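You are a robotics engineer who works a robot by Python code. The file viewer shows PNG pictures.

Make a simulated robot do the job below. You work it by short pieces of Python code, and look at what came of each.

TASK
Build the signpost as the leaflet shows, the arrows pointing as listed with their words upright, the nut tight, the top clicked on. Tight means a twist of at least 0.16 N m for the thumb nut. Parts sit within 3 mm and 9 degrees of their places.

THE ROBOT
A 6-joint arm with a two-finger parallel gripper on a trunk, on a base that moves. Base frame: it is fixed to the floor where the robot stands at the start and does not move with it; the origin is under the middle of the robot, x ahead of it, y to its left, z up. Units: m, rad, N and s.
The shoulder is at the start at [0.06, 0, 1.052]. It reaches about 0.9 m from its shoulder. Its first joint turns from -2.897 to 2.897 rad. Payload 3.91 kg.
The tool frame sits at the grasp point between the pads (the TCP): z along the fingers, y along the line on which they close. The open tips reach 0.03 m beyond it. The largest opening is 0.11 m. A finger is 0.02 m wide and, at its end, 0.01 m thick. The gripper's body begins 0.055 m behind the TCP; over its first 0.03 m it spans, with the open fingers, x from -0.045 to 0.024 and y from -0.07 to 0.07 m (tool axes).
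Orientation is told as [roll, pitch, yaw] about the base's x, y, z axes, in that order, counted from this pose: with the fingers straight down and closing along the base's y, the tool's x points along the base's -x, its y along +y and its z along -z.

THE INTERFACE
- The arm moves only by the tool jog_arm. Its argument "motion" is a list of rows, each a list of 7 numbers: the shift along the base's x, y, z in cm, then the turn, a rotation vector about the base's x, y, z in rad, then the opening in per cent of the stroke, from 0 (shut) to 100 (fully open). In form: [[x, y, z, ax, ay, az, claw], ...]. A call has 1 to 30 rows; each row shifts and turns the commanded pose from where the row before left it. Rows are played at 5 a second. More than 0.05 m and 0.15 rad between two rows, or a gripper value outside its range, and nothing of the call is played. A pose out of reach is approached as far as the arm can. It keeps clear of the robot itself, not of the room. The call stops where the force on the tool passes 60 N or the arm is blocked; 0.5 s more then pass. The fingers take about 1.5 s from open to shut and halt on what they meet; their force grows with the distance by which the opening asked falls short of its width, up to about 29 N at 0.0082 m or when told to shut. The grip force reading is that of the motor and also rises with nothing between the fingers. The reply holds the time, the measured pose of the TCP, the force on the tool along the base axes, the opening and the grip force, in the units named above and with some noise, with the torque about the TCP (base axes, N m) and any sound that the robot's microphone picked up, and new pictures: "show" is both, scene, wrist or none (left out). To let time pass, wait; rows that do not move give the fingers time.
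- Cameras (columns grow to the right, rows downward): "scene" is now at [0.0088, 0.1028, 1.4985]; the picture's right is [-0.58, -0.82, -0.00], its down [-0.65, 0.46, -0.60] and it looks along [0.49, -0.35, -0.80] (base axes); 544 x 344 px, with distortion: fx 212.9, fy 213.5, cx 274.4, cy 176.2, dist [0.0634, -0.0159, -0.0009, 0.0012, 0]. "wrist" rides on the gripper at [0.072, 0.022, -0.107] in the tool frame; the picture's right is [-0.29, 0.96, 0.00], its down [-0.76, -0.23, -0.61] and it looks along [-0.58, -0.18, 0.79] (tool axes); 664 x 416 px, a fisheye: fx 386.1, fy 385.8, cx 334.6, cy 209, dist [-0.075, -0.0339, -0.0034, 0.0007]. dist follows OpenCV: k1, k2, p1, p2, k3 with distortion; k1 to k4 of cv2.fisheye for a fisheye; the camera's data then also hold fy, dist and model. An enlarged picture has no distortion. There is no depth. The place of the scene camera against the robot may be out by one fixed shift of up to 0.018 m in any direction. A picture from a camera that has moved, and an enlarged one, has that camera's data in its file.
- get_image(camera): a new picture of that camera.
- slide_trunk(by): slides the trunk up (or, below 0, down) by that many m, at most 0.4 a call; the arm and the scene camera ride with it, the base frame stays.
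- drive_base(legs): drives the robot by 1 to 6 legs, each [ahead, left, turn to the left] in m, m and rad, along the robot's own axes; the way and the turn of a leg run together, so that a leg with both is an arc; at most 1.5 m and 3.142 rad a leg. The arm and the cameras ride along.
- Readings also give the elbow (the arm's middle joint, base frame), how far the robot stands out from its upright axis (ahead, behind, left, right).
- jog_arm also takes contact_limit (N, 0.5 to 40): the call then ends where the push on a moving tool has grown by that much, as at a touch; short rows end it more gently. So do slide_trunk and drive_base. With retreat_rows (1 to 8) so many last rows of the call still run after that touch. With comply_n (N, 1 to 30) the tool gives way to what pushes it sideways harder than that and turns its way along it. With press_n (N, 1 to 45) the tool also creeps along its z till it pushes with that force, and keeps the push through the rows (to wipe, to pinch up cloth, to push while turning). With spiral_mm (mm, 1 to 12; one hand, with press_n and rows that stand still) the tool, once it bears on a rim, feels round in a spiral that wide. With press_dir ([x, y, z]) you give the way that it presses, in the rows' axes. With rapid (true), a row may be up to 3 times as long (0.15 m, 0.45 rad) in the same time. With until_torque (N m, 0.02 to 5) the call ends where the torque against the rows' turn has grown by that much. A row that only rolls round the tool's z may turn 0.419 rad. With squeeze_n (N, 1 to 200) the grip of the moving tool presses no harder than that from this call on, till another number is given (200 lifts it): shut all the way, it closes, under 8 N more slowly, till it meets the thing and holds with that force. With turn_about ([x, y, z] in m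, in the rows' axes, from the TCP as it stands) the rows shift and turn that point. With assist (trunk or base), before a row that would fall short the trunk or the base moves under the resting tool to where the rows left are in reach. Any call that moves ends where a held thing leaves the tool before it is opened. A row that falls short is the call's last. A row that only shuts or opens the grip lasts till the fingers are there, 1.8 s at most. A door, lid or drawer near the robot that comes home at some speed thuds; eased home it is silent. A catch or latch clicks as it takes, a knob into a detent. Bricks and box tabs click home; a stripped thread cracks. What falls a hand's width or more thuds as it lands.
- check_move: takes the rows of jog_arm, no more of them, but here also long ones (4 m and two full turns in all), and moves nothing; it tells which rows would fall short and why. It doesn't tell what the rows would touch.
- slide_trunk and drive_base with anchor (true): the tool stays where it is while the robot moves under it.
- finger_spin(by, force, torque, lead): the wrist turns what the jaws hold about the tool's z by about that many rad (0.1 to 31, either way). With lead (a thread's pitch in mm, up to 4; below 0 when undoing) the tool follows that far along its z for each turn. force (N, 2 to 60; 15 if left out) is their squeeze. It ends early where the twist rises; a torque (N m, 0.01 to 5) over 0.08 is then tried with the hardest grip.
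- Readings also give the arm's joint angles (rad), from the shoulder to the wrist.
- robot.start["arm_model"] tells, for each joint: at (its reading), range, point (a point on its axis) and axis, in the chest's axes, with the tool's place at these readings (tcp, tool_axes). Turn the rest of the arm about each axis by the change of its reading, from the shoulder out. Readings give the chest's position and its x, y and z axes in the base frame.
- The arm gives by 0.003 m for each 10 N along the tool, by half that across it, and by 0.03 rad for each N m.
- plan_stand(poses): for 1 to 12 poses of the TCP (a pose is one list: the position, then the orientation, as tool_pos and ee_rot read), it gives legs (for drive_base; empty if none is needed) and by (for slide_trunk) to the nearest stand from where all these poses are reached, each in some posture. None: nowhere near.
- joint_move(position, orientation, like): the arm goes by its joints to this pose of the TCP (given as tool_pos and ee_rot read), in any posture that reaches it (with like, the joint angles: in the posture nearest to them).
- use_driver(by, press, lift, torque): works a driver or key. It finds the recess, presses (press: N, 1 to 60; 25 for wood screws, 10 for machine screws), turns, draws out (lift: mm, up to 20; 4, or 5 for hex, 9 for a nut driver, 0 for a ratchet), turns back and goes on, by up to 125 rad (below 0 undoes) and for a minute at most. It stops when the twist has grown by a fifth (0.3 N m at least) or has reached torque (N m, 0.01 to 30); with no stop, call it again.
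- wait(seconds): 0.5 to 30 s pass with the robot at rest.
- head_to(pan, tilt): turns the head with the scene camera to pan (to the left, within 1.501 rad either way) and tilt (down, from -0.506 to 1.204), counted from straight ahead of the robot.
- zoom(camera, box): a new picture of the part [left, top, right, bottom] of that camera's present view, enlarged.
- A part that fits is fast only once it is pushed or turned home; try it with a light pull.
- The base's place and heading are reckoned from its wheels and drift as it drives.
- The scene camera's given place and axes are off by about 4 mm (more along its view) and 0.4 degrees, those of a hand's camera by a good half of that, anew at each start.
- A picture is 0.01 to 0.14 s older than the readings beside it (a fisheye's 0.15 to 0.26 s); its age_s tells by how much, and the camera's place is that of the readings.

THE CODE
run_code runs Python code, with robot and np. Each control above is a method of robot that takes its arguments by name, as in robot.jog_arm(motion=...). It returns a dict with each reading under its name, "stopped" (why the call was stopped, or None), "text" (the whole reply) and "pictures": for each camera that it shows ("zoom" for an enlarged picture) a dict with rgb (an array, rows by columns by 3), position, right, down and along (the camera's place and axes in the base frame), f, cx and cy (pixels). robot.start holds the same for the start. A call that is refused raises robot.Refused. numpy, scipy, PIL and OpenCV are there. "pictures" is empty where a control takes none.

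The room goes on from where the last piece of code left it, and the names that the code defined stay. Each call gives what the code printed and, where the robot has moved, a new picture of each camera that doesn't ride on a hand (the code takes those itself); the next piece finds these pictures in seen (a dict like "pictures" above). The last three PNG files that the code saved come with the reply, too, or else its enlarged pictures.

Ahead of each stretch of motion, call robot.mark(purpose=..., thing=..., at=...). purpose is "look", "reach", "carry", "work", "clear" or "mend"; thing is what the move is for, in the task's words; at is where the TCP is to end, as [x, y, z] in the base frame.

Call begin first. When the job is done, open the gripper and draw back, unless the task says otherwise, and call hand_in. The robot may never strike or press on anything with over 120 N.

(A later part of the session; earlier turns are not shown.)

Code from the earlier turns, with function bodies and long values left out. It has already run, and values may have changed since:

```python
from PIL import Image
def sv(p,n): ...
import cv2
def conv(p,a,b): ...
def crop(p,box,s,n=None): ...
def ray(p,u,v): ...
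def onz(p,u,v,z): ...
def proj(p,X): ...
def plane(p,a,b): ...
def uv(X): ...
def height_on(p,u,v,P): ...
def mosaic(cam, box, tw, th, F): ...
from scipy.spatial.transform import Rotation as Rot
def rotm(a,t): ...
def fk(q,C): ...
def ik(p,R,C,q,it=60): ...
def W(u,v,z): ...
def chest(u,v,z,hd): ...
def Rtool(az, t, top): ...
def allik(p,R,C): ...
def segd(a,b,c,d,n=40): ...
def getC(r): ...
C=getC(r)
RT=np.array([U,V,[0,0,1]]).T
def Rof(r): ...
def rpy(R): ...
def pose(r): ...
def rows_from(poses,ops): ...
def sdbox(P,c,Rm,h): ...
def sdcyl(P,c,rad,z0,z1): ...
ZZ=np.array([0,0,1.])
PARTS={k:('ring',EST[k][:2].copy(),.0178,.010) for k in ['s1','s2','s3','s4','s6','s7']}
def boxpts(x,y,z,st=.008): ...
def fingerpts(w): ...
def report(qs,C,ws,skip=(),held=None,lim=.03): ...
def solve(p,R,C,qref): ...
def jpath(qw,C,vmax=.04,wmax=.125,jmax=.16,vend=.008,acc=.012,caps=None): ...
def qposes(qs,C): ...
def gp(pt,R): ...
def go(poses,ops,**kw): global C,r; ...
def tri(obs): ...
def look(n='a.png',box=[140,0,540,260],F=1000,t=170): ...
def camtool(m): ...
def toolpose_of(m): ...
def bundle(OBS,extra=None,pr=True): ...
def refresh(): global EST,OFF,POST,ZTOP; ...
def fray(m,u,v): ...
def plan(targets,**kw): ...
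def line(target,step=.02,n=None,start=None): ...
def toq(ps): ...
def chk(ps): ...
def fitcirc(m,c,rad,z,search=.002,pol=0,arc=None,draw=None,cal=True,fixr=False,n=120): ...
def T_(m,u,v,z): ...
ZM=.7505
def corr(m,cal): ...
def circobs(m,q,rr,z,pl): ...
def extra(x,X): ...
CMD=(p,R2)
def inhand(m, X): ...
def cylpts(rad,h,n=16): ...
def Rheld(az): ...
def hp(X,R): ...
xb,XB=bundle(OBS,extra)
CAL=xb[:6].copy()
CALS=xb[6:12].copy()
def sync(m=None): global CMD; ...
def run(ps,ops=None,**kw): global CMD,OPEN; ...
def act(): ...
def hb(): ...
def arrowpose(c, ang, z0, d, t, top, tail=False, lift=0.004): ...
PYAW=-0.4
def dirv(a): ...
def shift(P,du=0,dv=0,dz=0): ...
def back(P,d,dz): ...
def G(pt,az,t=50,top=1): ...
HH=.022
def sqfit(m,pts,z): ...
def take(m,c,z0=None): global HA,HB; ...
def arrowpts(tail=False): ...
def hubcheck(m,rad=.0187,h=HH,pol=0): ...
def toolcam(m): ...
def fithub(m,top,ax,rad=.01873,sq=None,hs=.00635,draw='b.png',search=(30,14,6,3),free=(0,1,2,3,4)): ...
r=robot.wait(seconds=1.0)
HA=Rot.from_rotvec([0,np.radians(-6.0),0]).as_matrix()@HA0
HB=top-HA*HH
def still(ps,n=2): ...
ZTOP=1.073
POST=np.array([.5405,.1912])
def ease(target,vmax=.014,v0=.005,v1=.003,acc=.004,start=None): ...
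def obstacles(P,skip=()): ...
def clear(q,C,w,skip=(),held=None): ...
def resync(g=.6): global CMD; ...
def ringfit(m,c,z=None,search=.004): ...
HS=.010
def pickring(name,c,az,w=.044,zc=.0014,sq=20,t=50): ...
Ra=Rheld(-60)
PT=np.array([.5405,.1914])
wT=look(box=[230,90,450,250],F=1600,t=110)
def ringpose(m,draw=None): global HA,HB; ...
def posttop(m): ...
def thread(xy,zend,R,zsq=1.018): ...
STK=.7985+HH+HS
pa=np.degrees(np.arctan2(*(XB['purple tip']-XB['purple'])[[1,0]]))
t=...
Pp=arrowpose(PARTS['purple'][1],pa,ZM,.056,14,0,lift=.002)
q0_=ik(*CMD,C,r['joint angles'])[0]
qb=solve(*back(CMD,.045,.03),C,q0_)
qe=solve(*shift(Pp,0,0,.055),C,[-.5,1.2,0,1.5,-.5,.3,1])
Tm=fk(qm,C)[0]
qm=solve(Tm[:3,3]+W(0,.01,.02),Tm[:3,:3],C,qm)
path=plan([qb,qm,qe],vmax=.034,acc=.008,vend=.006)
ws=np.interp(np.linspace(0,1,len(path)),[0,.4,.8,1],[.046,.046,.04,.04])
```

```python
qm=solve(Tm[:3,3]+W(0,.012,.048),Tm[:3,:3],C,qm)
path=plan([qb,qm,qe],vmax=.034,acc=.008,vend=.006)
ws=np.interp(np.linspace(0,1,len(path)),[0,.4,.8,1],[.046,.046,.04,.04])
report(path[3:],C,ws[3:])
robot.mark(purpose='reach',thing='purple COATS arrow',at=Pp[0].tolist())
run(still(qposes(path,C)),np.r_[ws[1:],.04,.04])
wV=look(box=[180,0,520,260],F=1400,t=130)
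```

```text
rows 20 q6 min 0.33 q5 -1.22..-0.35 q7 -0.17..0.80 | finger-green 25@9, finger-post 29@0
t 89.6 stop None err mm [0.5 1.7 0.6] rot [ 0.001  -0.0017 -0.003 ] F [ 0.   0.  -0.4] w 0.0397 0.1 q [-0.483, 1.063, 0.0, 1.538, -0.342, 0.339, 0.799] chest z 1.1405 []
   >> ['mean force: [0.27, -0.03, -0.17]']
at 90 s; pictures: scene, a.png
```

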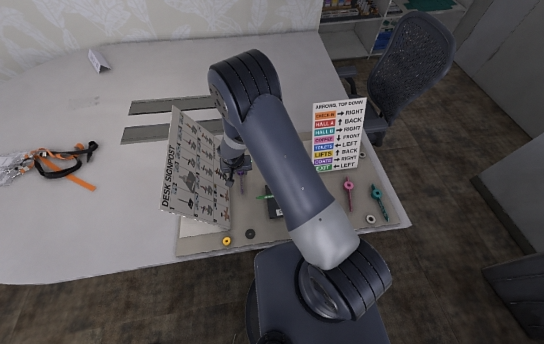

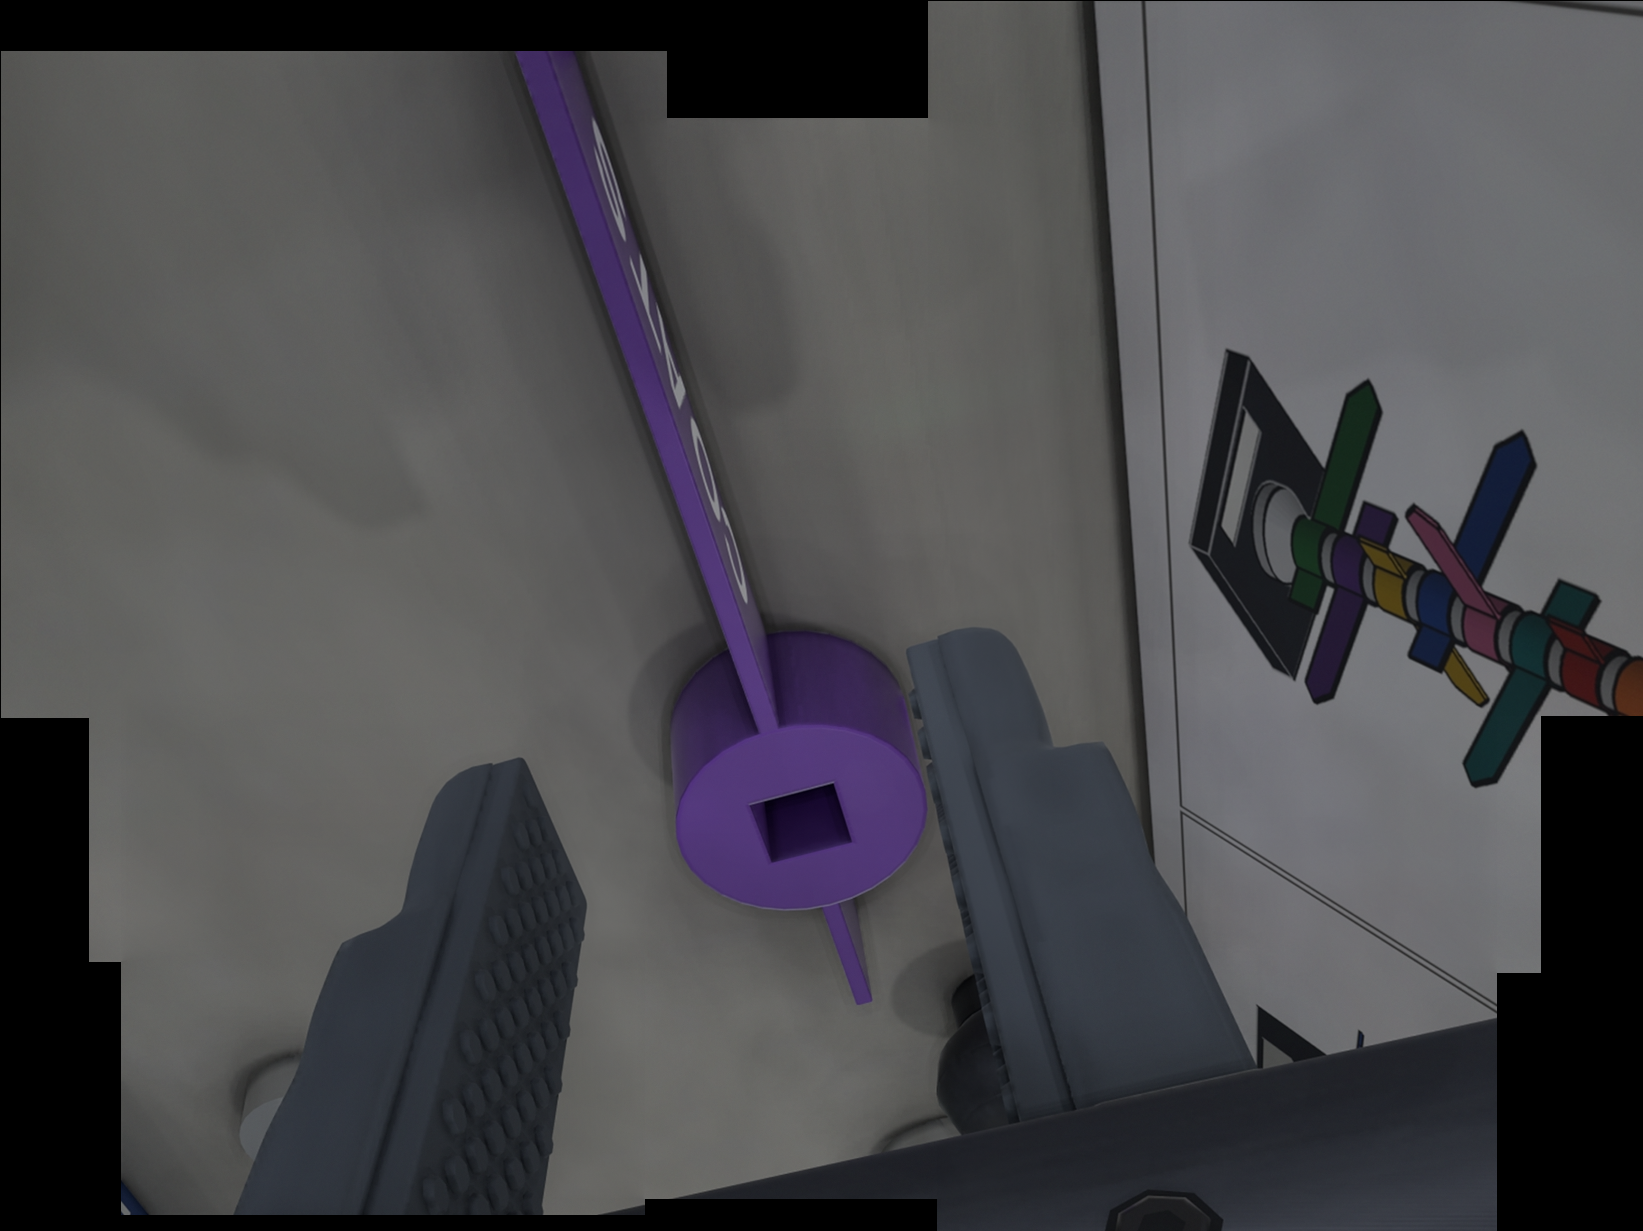

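```python
cg,sd=sqfit(wV,[(750,804),(835,783),(851,841),(771,862)],ZM+HH);c2=fitcirc(wV,cg,.0187,ZM+HH);print(cg,sd,c2)
a,b=T_(wV,865,1002,ZM+HH),T_(wV,531,52,ZM+HH);pa=np.degrees(np.arctan2(*(b-a)[[1,0]]));print(a,b,pa)
cpu=c2[0]
def pickarrow(name,c,ang,d,t,top,lift,tail=False,w=.02):
    P=arrowpose(c,ang,ZM,d,t,top,tail=tail,lift=lift);resync(.6)
    ps=ease(shift(P,0,0,.014),vmax=.014,v0=.008,v1=.005);ps+=line(P,.004,start=ps[-1])[1:]
    report(toq(ps),C,w,skip=(name,'mat'),lim=.02)
    run(still(ps,1),w,contact_limit=4)
    if r['stopped']: return None
    run([CMD]*4,0.0,squeeze_n=200);del PARTS[name]
    return True
pickarrow('purple',cpu,pa,.056,14,0,.002)
wW=look(box=[230,0,450,260],F=1800,t=90)
```

```text
[0.70864502 0.36555405] [0.0126 0.0127 0.0123 0.0126] (array([0.70873186, 0.36549972]), np.float64(0.01876783836335448), np.float64(0.9333333333333333))
[0.75374229 0.36554398 0.7725    ] [0.60498852 0.36574998 0.7725    ] 179.9206518080672
rows 9 q6 min 0.26 q5 -0.45..-0.34 q7 0.79..0.91 | 
t 92.5 stop None err mm [-1.   1.1 -1.2] rot [-0.0029  0.0013  0.0014] F [-0.7  0.4  0. ] w 0.02 0.1 q [-0.489, 1.206, 0.0, 1.475, -0.443, 0.271, 0.906] chest z 1.1405 []
t 93.6 stop None err mm [-1.5  1.2 -0.9] rot [-0.0039  0.0013  0.0011] F [ 0.1 -0.6  0.7] w 0.002 28.6 q [-0.489, 1.204, 0.0, 1.477, -0.445, 0.272, 0.908] chest z 1.1405 []
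   >> ['mean force: [-0.14, 0.0, 0.19]']
at 94 s; pictures: scene, a.png
```

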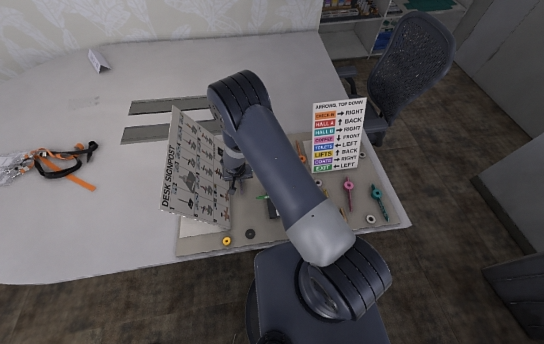

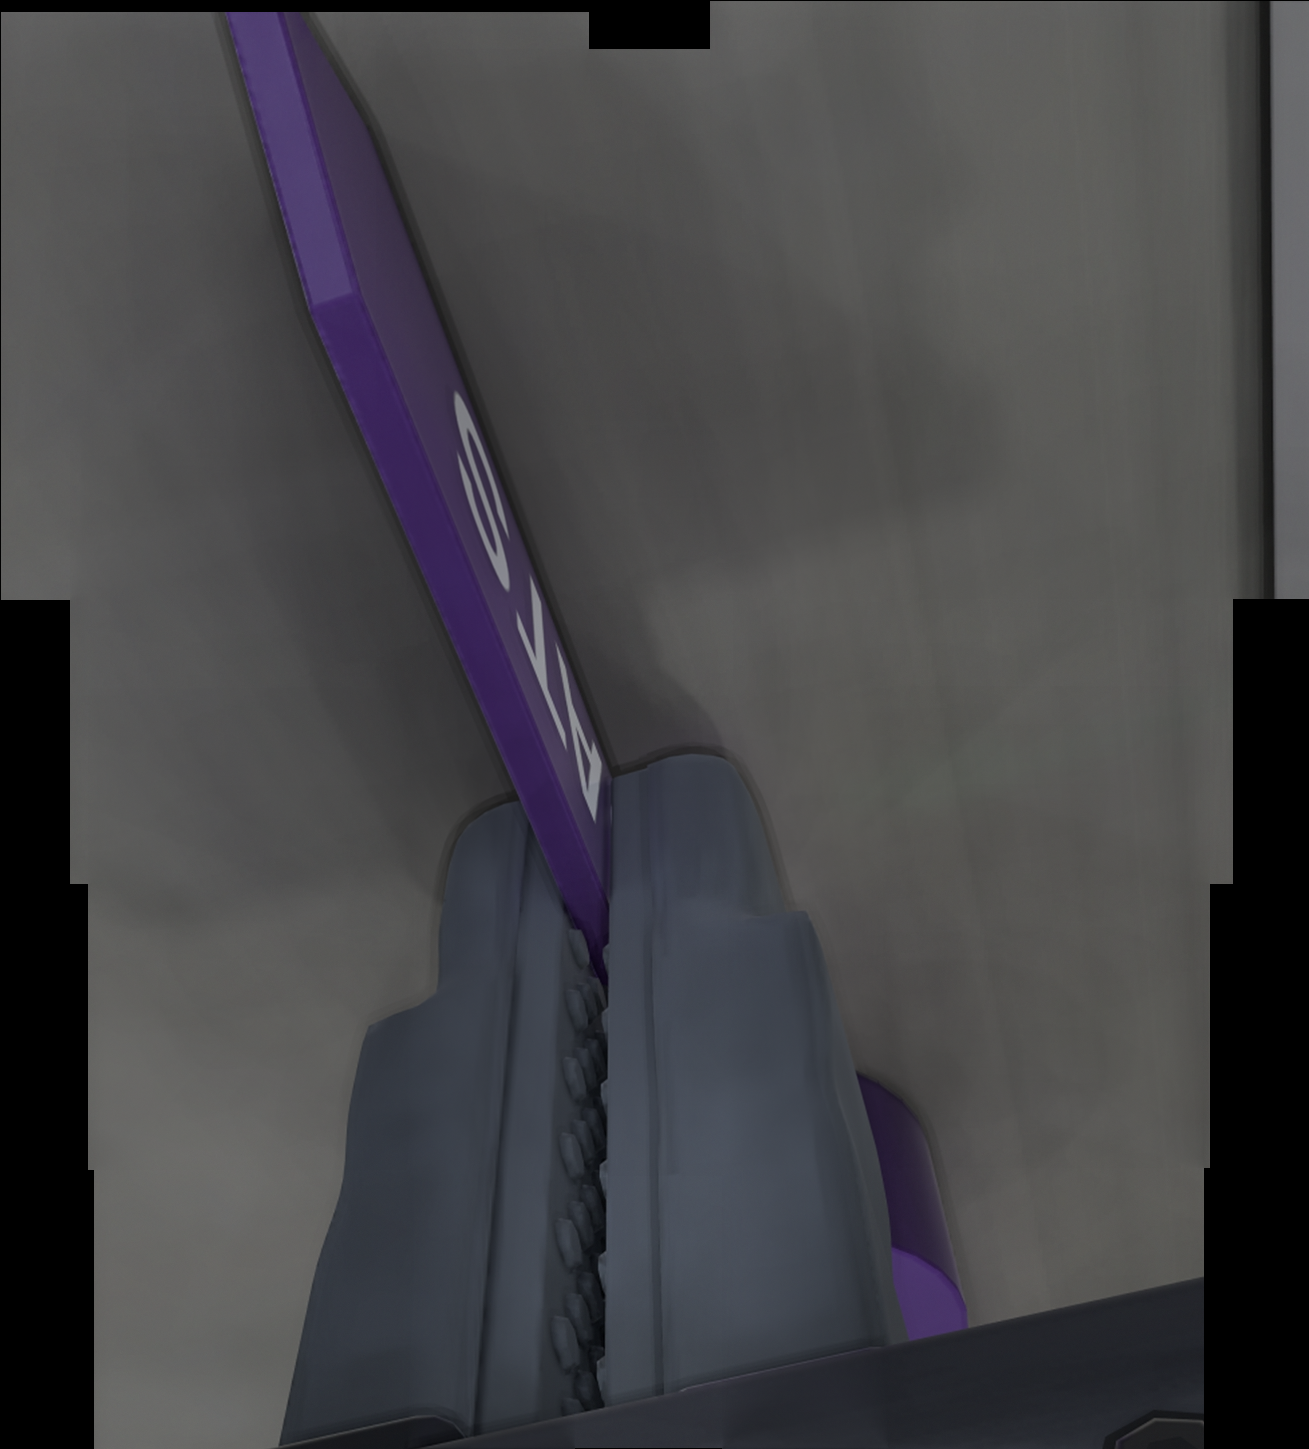

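```python
take(wW,cpu);HB[1]=.0002
robot.mark(purpose='carry',thing='purple COATS arrow onto the post, pointing right',at=arrowpose(POST,-90,STK,.056,14,0,lift=.002)[0].tolist())
run(still(ease(shift(CMD,0,-.003,.05),vmax=.016,v0=.003,v1=.008)),0.0)
wX=look(box=[230,0,450,260],F=1800,t=90)
```

```text
in hand [-0.0437 -0.0004  0.0451] [-0.2392 -0.0031 -0.971 ]
t 95.1 stop None err mm [2.  0.2 1.3] rot [-0.0039  0.0033  0.0011] F [-0.2  0.7 -0.4] w 0.002 29.0 q [-0.48, 1.077, 0.0, 1.531, -0.347, 0.339, 0.798] chest z 1.1404 []
   >> ['mean force: [0.08, 0.16, 0.12]']
at 95 s; pictures: scene, a.png
```

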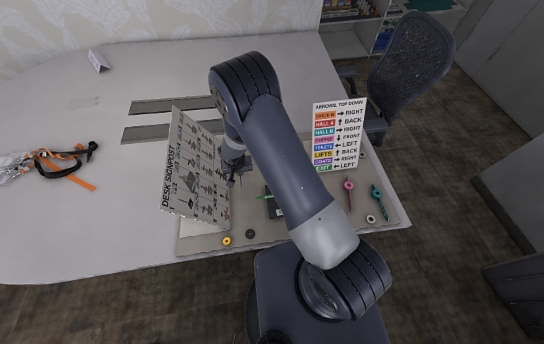

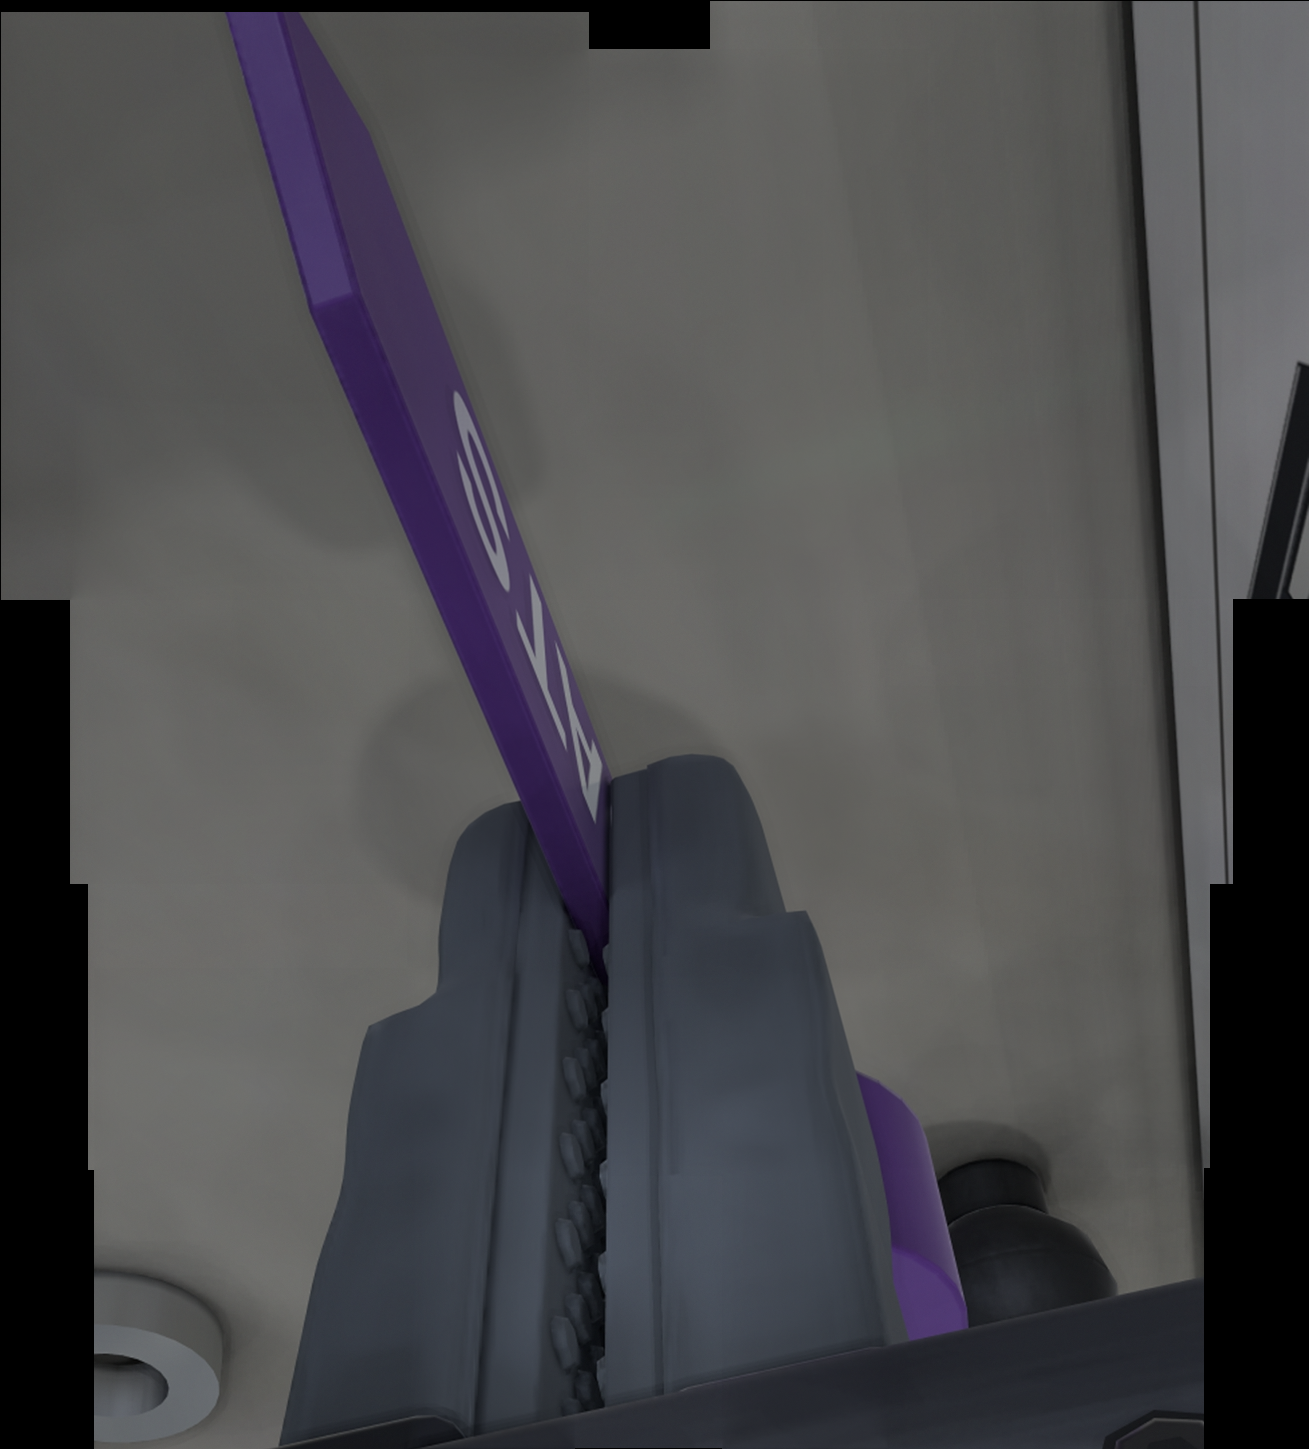

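```python
def Rheld(az):
    R=Rtool(az,np.degrees(np.arccos(-HA[2])),HA[0]>0);a=R@HA;ax=np.cross(a,ZZ);return Rot.from_rotvec(ax).as_matrix()@R
HA=np.array([HA[0],0,HA[2]]);HA/=np.linalg.norm(HA)
Ra=Rheld(90+PYAW);PT=np.array([.5406,.1911])
path=plan([hp((.70,.35,.93),Rheld(8)),hp((.655,.305,1.085),Rheld(35)),hp((*(PT+[.025,.025]),ZTOP+.03),Rheld(80)),hp((*PT,ZTOP+.01),Ra)],vmax=.036,acc=.008,vend=.005)
report(path,C,.002,held=arrowpts());chk(path)
run(still(qposes(path,C)),0.0);hb()
wY=look(box=[230,0,450,260],F=1800,t=90)
sY=mosaic('scene',[265,110,335,175],40,26,2600);sv(sY,'b.png')
```

```text
rows 22 q6 min 0.33 q5 -0.36..0.27 q7 -1.88..0.81 | held-post 10@22, held-ball 25@0
every row is in reach
t 100.0 stop None err mm [-2.7 -0.9  0.5] rot [ 0.0034 -0.0039 -0.0001] F [-0.3 -0.2 -0.7] w 0.002 28.3 q [0.199, 0.234, 0.0, 1.827, 0.265, 1.138, -1.88] chest z 1.1388 []
   >> ['mean force: [-0.22, 0.15, -0.42]']
held bottom [0.5386 0.1914 1.0841] tilt [-0.0045 -0.0009] cmd [0.5406 0.1911 1.083 ]
at 100 s; pictures: scene, a.png, b.png
```

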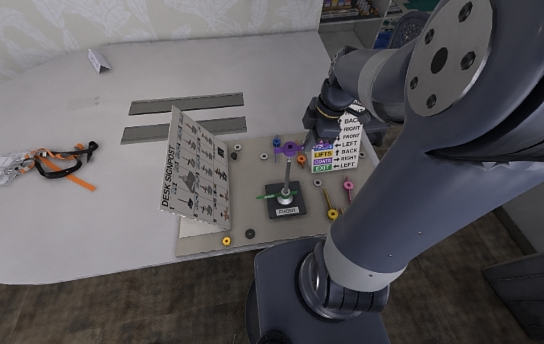

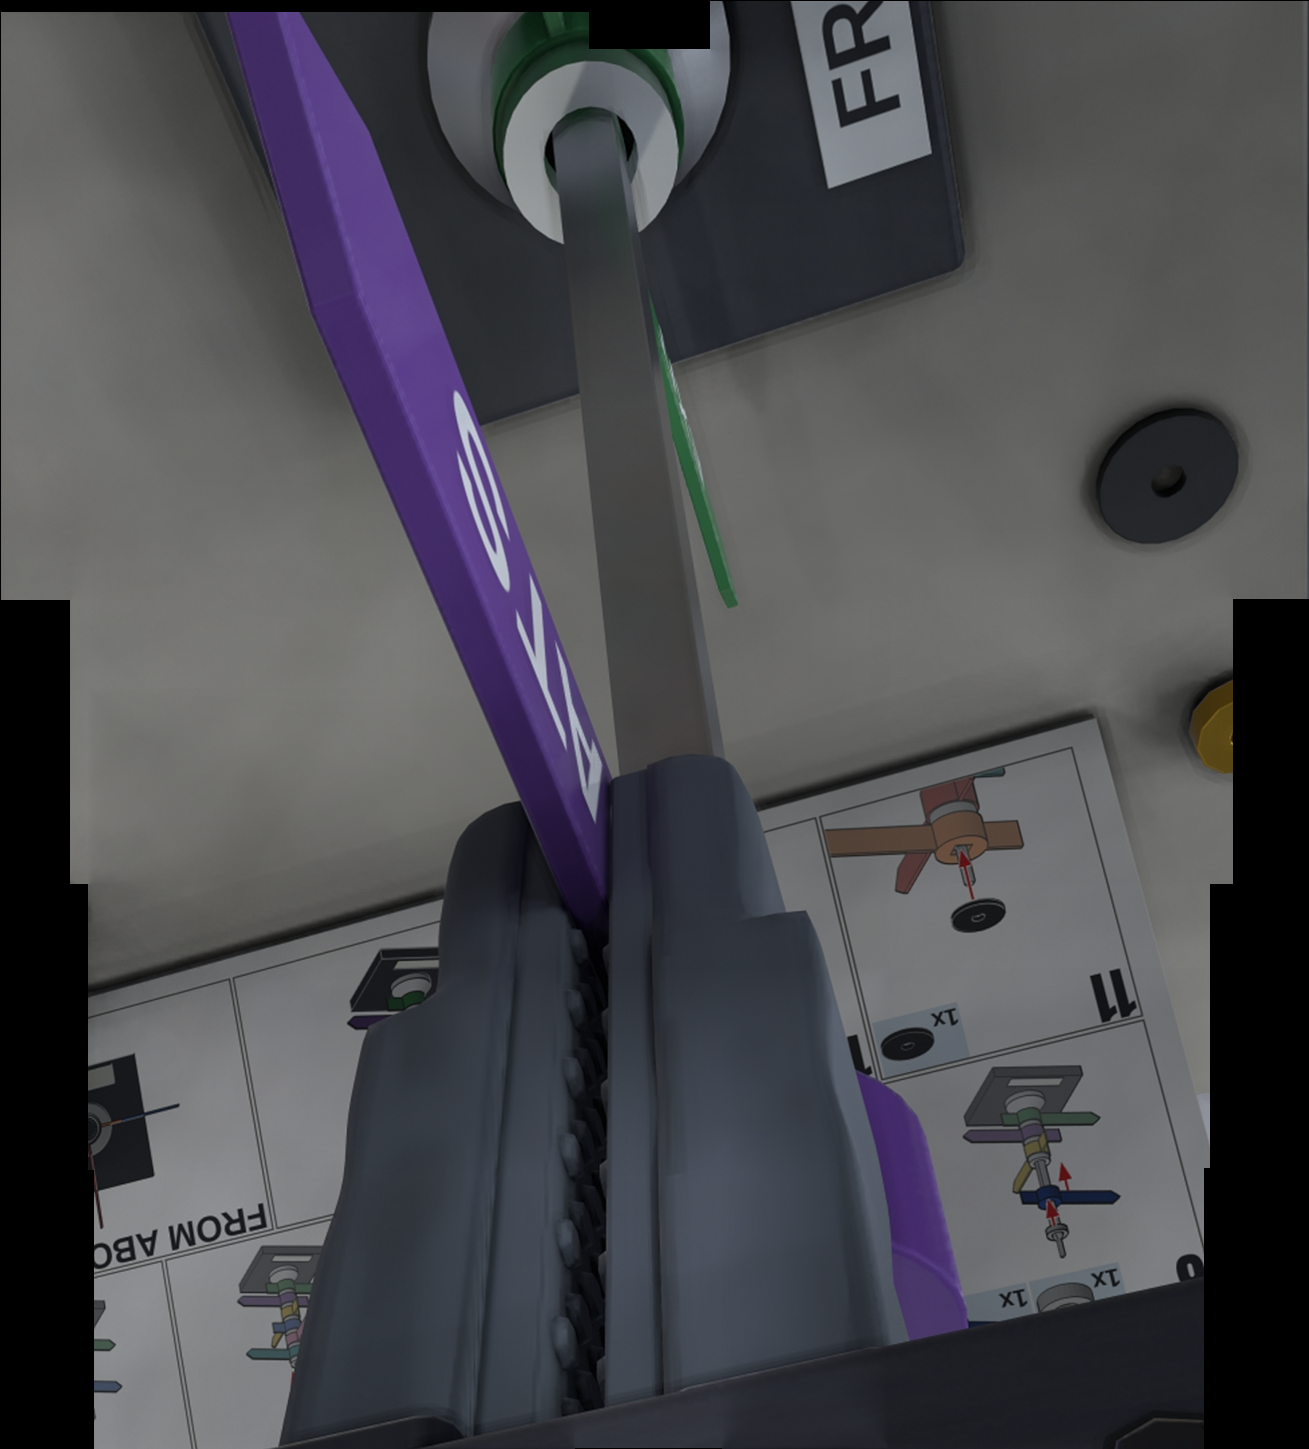

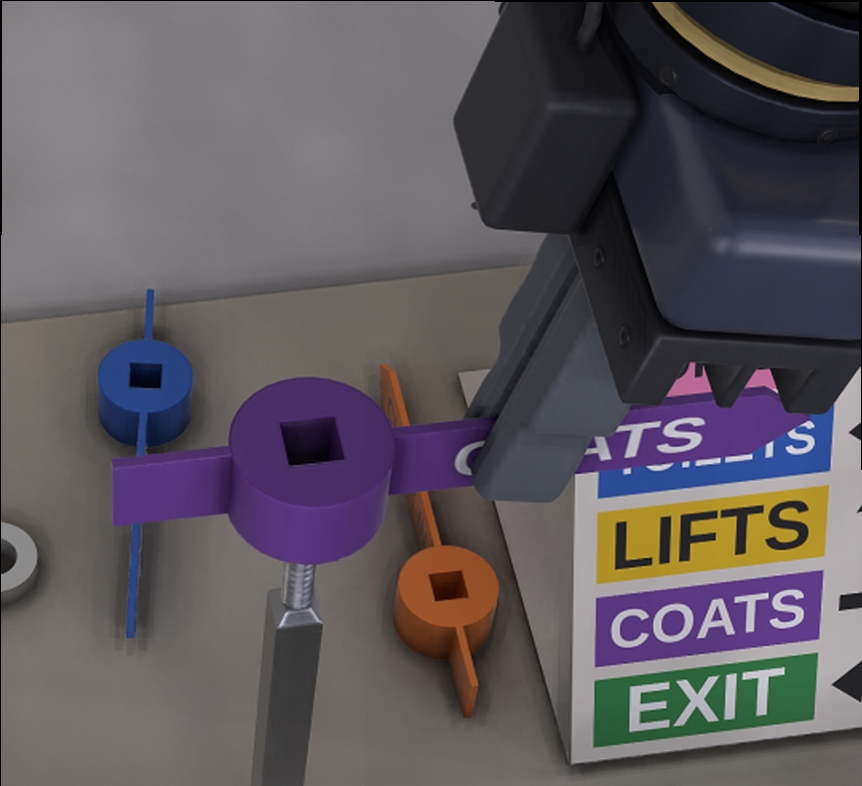

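```python
def S_(m,u,v,z): return RT.T@onz(corr(m,CALS),u,v,z)
p,R=act();zt=(p+R@(HB+HA*HH))[2]
hubs=np.mean([S_(sY,*q,zt) for q in [(280,421),(336,417),(343,461),(287,466)]],0);print('hub scene',hubs,'kin',uv(p+R@(HB+HA*HH)))
for z in (1.031,1.034): print('shoulder',np.mean([S_(sY,*q,z) for q in [(266,592),(322,625)]],0),[S_(sY,*q,z).round(4) for q in [(266,592),(277,629),(322,625)]])
print('spacer on post (wrist)',fitcirc(wY,POST,.0167,STK,search=.003,pol=-1))
print('washer',fitcirc(wY,PARTS['washer'][1],.018,ZM+.003,search=.004,pol=1),T_(wY,1168,481,ZM+.003))
```

```text
hub scene [0.5389317  0.19253343 1.10607691] kin [0.5385 0.1913 1.1061]
shoulder [0.54523422 0.19066052 1.031     ] [array([0.5513, 0.1967, 1.031 ]), array([0.5397, 0.196 , 1.031 ]), array([0.5392, 0.1846, 1.031 ])]
shoulder [0.54319074 0.19123924 1.034     ] [array([0.5492, 0.1973, 1.034 ]), array([0.5377, 0.1966, 1.034 ]), array([0.5372, 0.1852, 1.034 ])]
spacer on post (wrist) (array([0.53861638, 0.19126895]), np.float64(0.016864881851461466), np.float64(0.8583333333333333))
washer (array([0.41765024, 0.34958682]), np.float64(0.02007781300592557), np.float64(0.5833333333333334)) [0.4170941  0.35079356 0.7535    ]
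at 100 s; pictures: none, as the robot has not moved
```

```python
def drawpost(m,xy,n='a.png',hw=.006,box=None,s=1):
    mc=corr(m,CAL);im=m['rgb'].copy()
    for i in (-1,1):
        for j in (-1,1):
            for z in np.linspace(STK,1.035,60):
                q=proj(mc,W(xy[0]+i*hw,xy[1]+j*hw,z));cv2.circle(im,(int(round(q[0])),int(round(q[1]))),1,(255,255,0),-1)
    crop(im,box or (0,0,im.shape[1],im.shape[0]),s,n)
drawpost(wY,PT,box=(450,50,800,850),s=1.6)
```

```text
at 100 s; pictures: a.png
```

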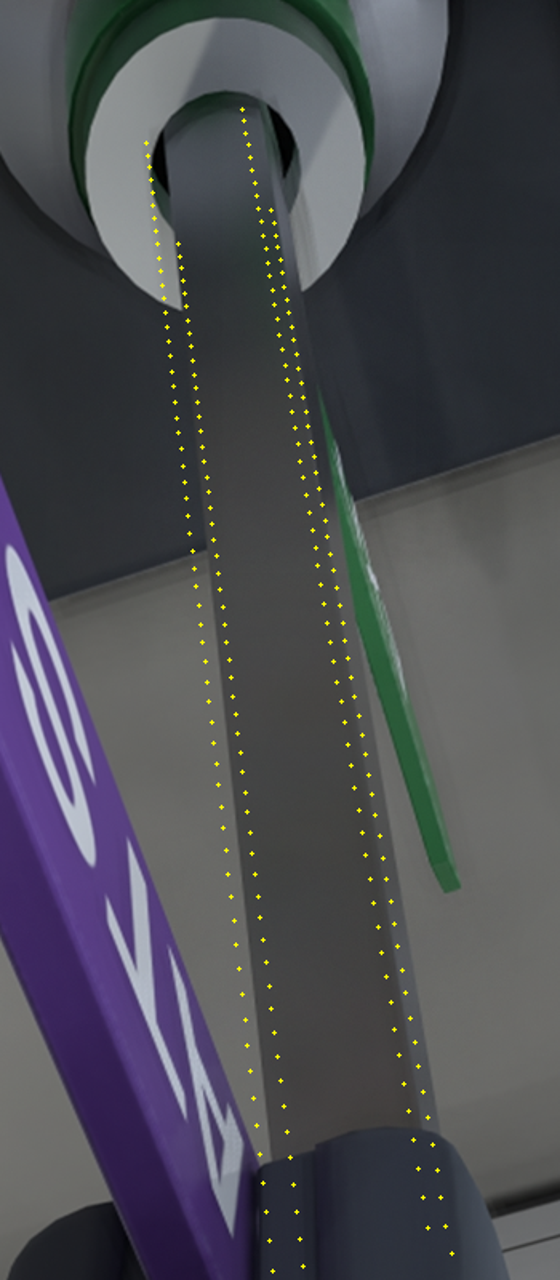

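```python
resync(.85);PT=np.array([.5404,.1911])
a_=line(hp((*PT,ZTOP+.004),Ra),.004);b_=ease(hp((*PT,1.046),Ra),vmax=.005,v0=.003,v1=.004,start=a_[-1])
run(still(a_+b_[1:]),0.0,contact_limit=3);hb()
sZ=mosaic('scene',[268,130,315,175],40,26,3500);sv(sZ,'b.png')
```

```text
t 102.4 stop None err mm [ 0.4  0.3 -0.1] rot [ 0.0005  0.0078 -0.0012] F [ 0.4 -0.2 -1.2] w 0.002 28.5 q [0.194, 0.312, 0.0, 1.864, 0.279, 1.033, -1.906] chest z 1.1388 []
   >> ['mean force: [0.48, -0.28, -0.11]']
held bottom [0.5421 0.1924 1.0463] tilt [ 0.0067 -0.0017] cmd [0.5404 0.1911 1.046 ]
at 102 s; pictures: scene, b.png
```

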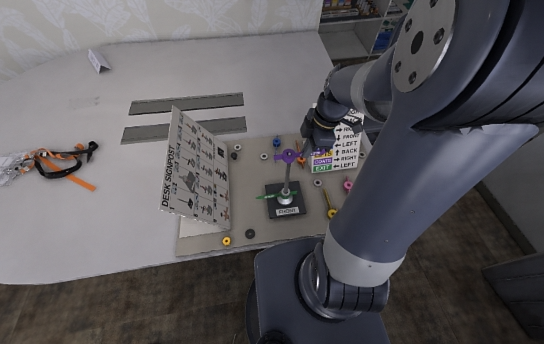

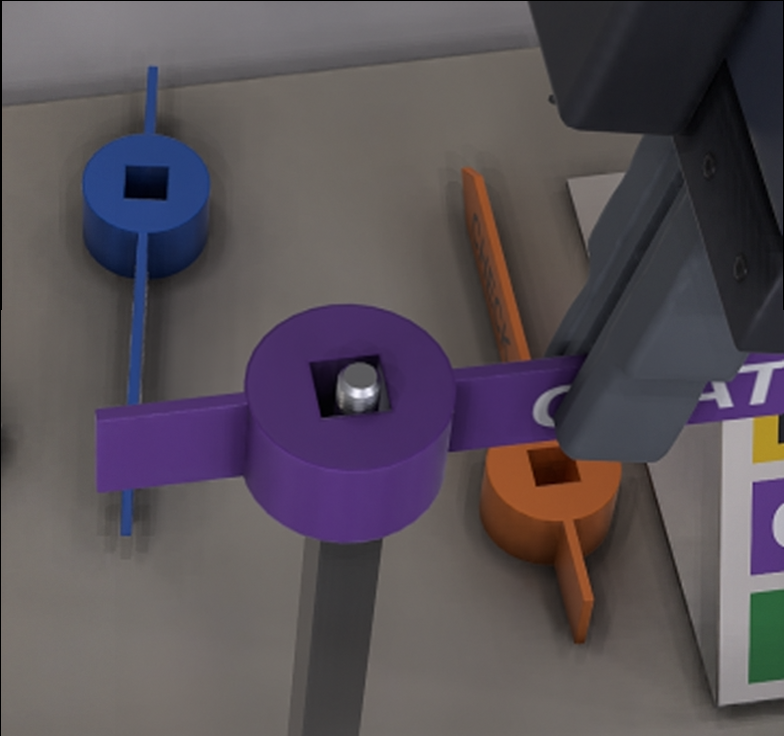

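```python
resync(.55)
def thread(xy,zend,R,zsq=1.012,cl=5):
    z0=(CMD[0]+CMD[1]@HB)[2]
    a_=ease(hp((*xy,min(1.042,z0-.004)),R),vmax=.005,v0=.005,v1=.004);b_=line(hp((*xy,max(zsq,zend)),R),.0035,start=a_[-1])
    run(a_+b_[1:],0.0,contact_limit=cl)
    if r['stopped']: hb();return False
    if zend<zsq:
        ps=ease(hp((*xy,zend),R));run(ps,0.0,comply_n=2.5)
    hb();return not r['stopped']
report(toq(line(hp((*PT,STK+.002),Ra),.03)),C,.002,lim=.03)
ok=thread(PT,STK+.003,Ra)
wZ=look(box=[230,0,450,260],F=1800,t=90)
sZ=mosaic('scene',[255,140,335,215],40,26,2600);sv(sZ,'b.png')
```

```text
rows 8 q6 min 0.44 q5 0.28..0.59 q7 -2.31..-1.91 | body-post 14@3, finger-green 16@8, finger-stack 19@8, wristj-post 23@8, finger-post 27@0, wrist-post 29@6
t 105.4 stop None err mm [-0.1  0.3  0.6] rot [-0.0006 -0.0029  0.0012] F [-0.4 -5.3  0.7] w 0.002 28.6 q [0.195, 0.379, 0.0, 1.911, 0.3, 0.915, -1.95] chest z 1.1388 []
t 108.8 stop None err mm [ 1.2 -0.2  0.3] rot [-0.0006 -0.0029  0.0012] F [ 0.6 -2.8  1.3] w 0.002 29.2 q [0.195, 0.88, 0.0, 1.939, 0.593, 0.433, -2.313] chest z 1.1392 []
held bottom [0.542  0.1901 0.8337] tilt [-0.0036  0.0031] cmd [0.5404 0.1911 0.8335]
at 109 s; pictures: scene, a.png, b.png
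```

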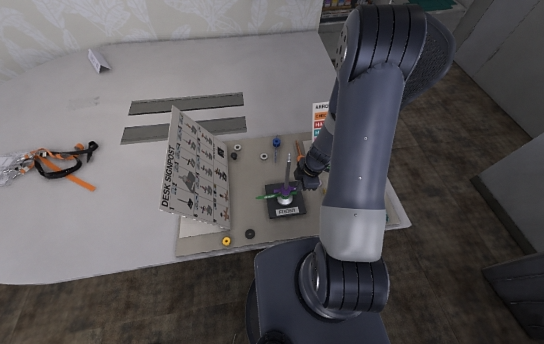

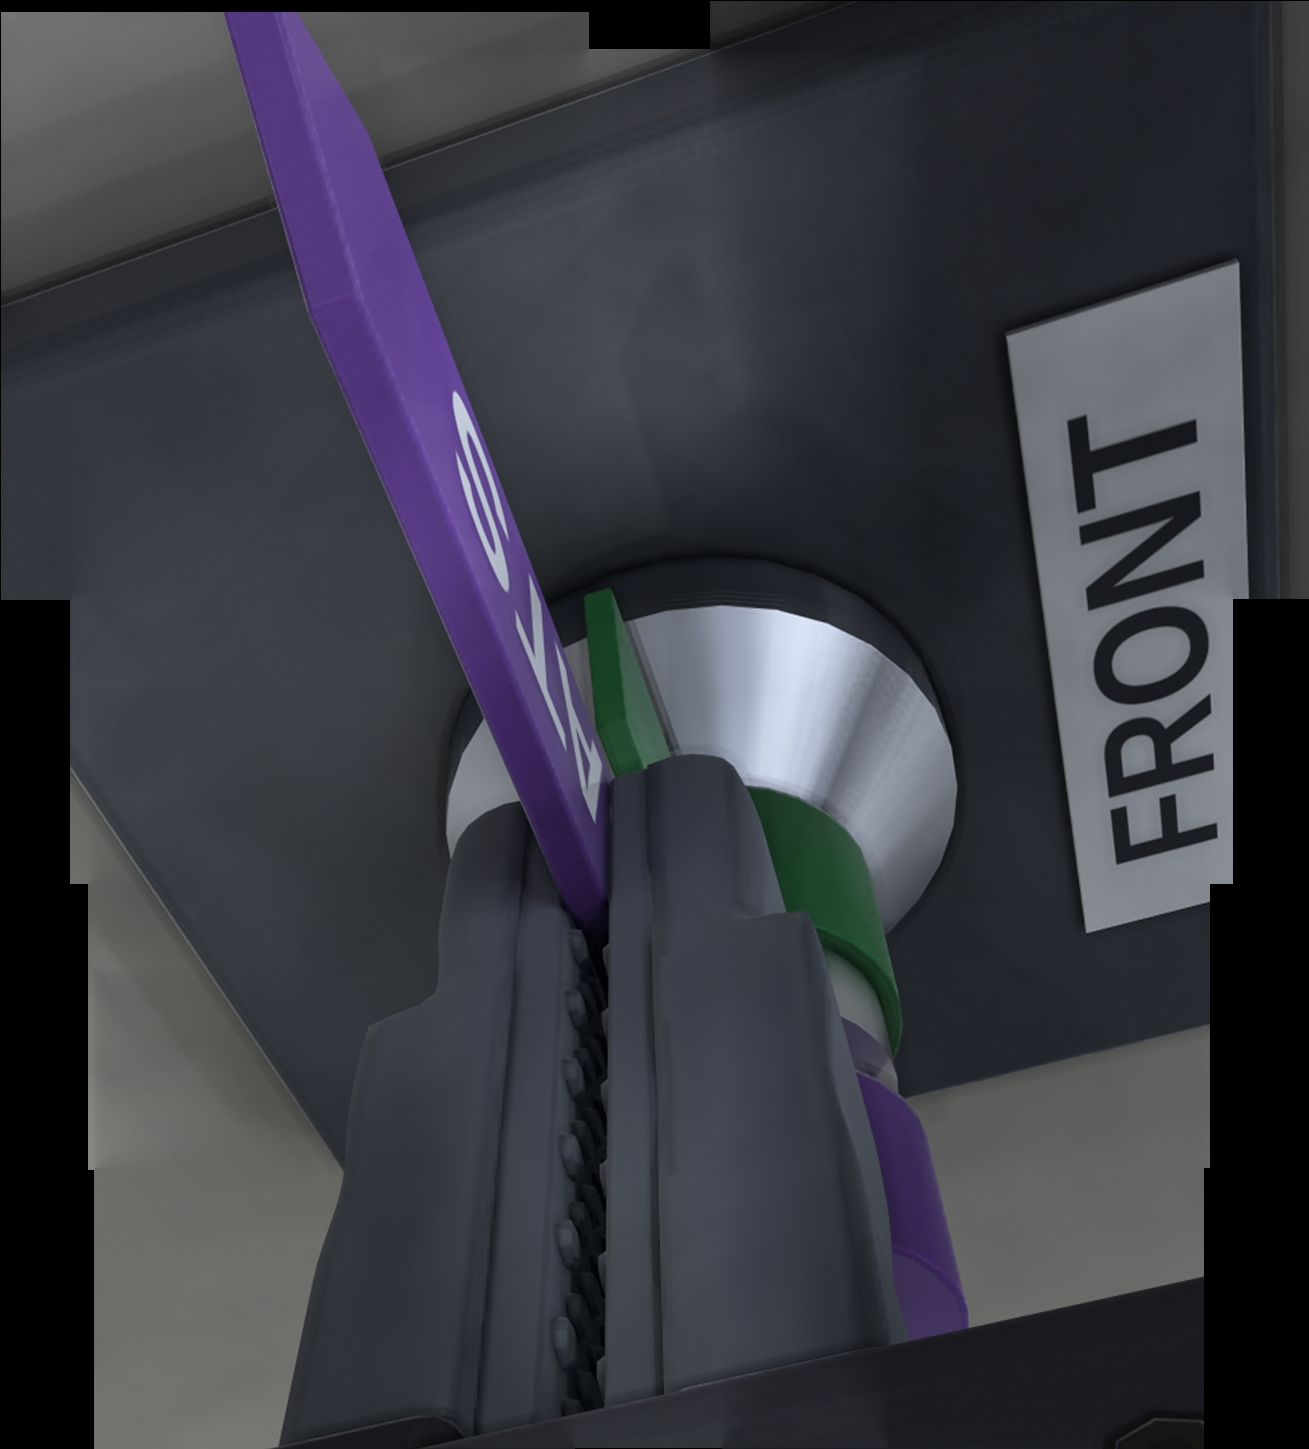

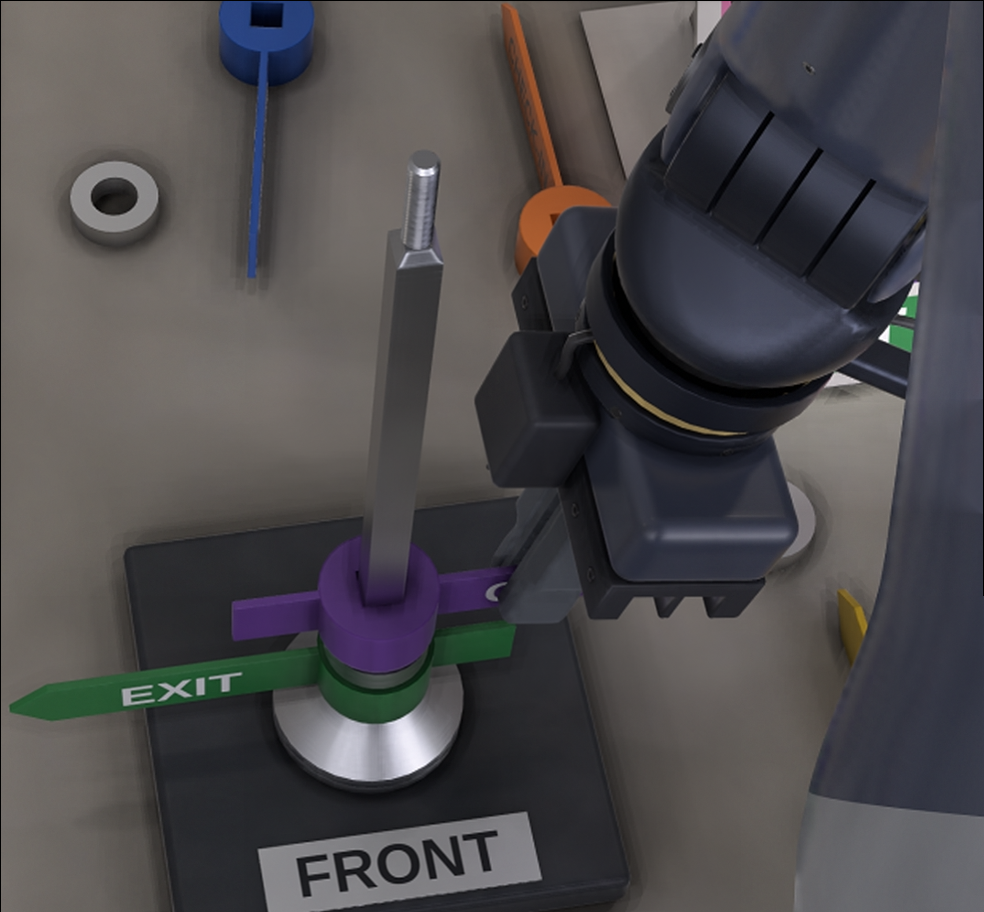

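```python
BODY=np.r_[boxpts((-.024,.024),(-.059,.059),(-.125,-.055)),boxpts((-.048,-.024),(-.02,.02),(-.112,-.066))]
p,R=act();im=sZ['rgb'].copy();ms=corr(sZ,CALS)
for x in np.array([[a,b,c] for a in (-.048,-.024) for b in (-.02,.02) for c in (-.112,-.066)]+[[a,b,c] for a in (-.024,.024) for b in (-.059,.059) for c in (-.125,-.055)]): cv2.circle(im,tuple(proj(ms,p+R@x).round().astype(int).tolist()),3,(255,255,0),-1)
Image.fromarray(im).save('b.png')
resync(.6);t=shift(CMD,0,-.0005,-.002)
robot.mark(purpose='clear',thing='purple COATS arrow',at=back(CMD,.02,.04)[0].tolist())
run([CMD,t,t],[0,.022])
PARTS['purple']=('arrow',POST.copy(),np.radians(-90),STK);STK+=HH;PARTS['stack']=('stack',POST,.02,STK)
s2=PARTS['s2'][1];Ps=G((*s2,ZM+.0014),-55)
q0_=ik(*CMD,C,r['joint angles'])[0];qe=solve(*shift(Ps,0,0,.05),C,[-.5,1.4,0,1.2,-1.4,.8,-.7]);qb=solve(*back(CMD,.015,.045),C,q0_);print(qb.round(2),qe.round(2))
report([solve(*Ps,C,qe)],C,.044,skip=('s2','mat'),lim=.04)
def via(qa,qb,s,pos):
    q=qa+(qb-qa)*s;T=fk(q,C)[0];return solve(W(*pos),T[:3,:3],C,q)
path=plan([qb,via(qb,qe,.25,(.63,.125,.975)),via(qb,qe,.55,(.725,.20,.96)),qe],vmax=.036,acc=.008,vend=.006)
ws=np.interp(np.linspace(0,1,len(path)),[0,.3,.6,1],[.022,.022,.046,.046])
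report(path,C,ws,lim=.045);chk(path)
```

```text
t 109.7 stop None err mm [-1.6  1.1 -0.2] rot [-0.0007 -0.0017 -0.0001] F [ 0.4 -0.1 -0.5] w 0.0218 0.1 q [0.194, 0.887, 0.0, 1.937, 0.6, 0.428, -2.32] chest z 1.1392 []
[ 0.24  0.75  0.    1.95  0.47  0.54 -2.22] [-0.47  1.35  0.    1.16 -1.2   0.95 -0.8 ]
rows 0 q6 min 0.94 q5 -1.23..-1.23 q7 -0.76..-0.76 | finger-blue 21@0, body-ball 24@0
rows 20 q6 min 0.43 q5 -1.20..0.60 q7 -2.32..-0.80 | finger-purple 6@2, body-post 15@0, finger-green 18@0, finger-stack 19@0, wristj-post 24@0, wrist-post 29@0, finger-post 30@0, fore-post 37@0, finger-blue 42@20, finger-s2 42@20
every row is in reach
at 110 s; pictures: scene, b.png
```

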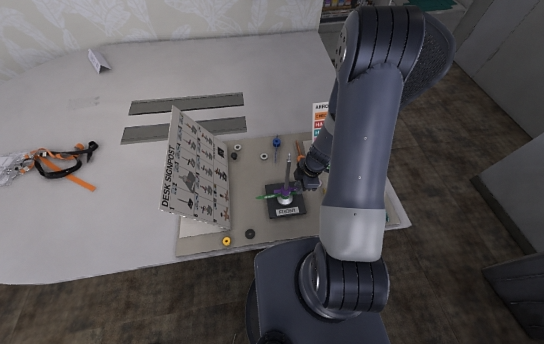

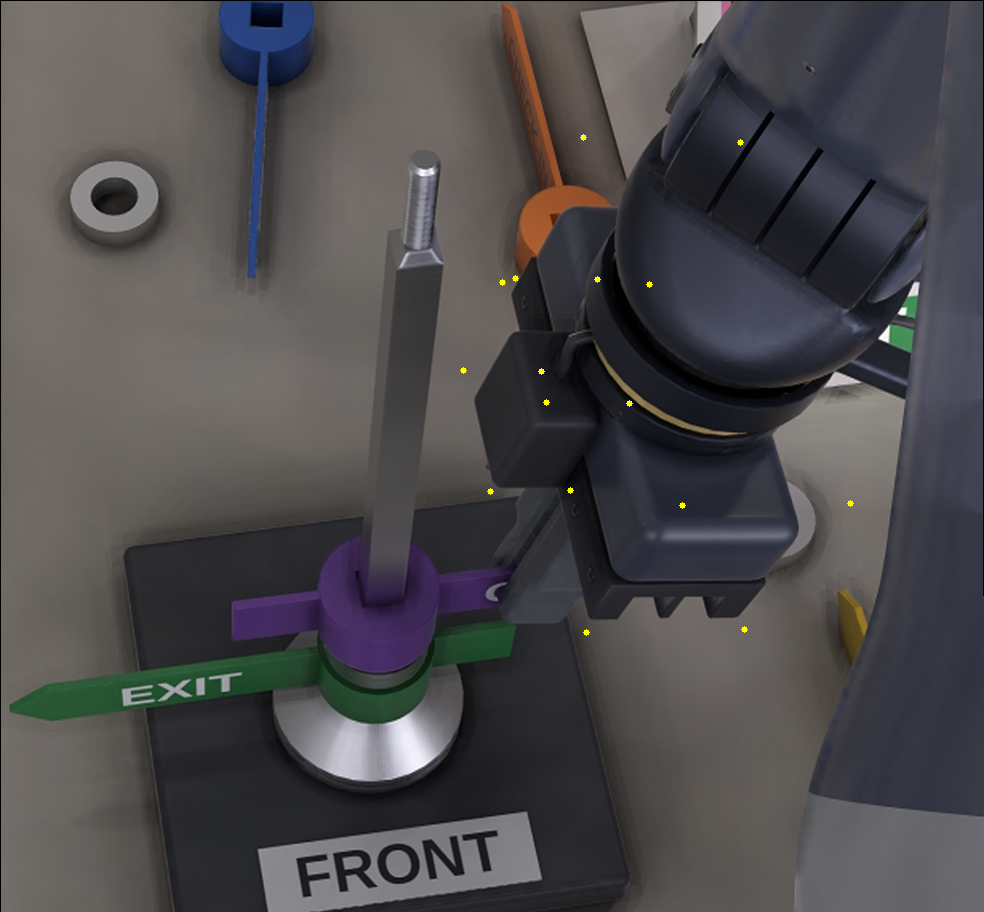

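```python
BODY=np.r_[boxpts((-.024,.024),(-.059,.059),(-.12,-.055)),boxpts((-.046,-.024),(-.019,.019),(-.108,-.058))]
robot.mark(purpose='reach',thing='second spacer',at=Ps[0].tolist())
def fly(path,ws,**kw): ws=np.broadcast_to(ws,len(path));return run(still(qposes(path,C)),np.r_[ws[1:],ws[-1],ws[-1]],**kw)
fly(path,ws)
w_=look(box=[200,60,480,260],F=1400,t=130);c=ringfit(w_,s2,search=.005)
```

```text
t 115.0 stop None err mm [-2.2  0.7  1.1] rot [0.0024 0.0064 0.0015] F [-0.8 -0.1 -0.8] w 0.0462 0.0 q [-0.471, 1.344, 0.0, 1.161, -1.19, 0.951, -0.815] chest z 1.1401 []
   >> ['mean force: [0.0, 0.0, 0.14]']
ring [0.7739 0.2489] 0.00909 1.0 | [0.7739 0.2489] 0.01688 1.0
at 115 s; pictures: scene, a.png
```

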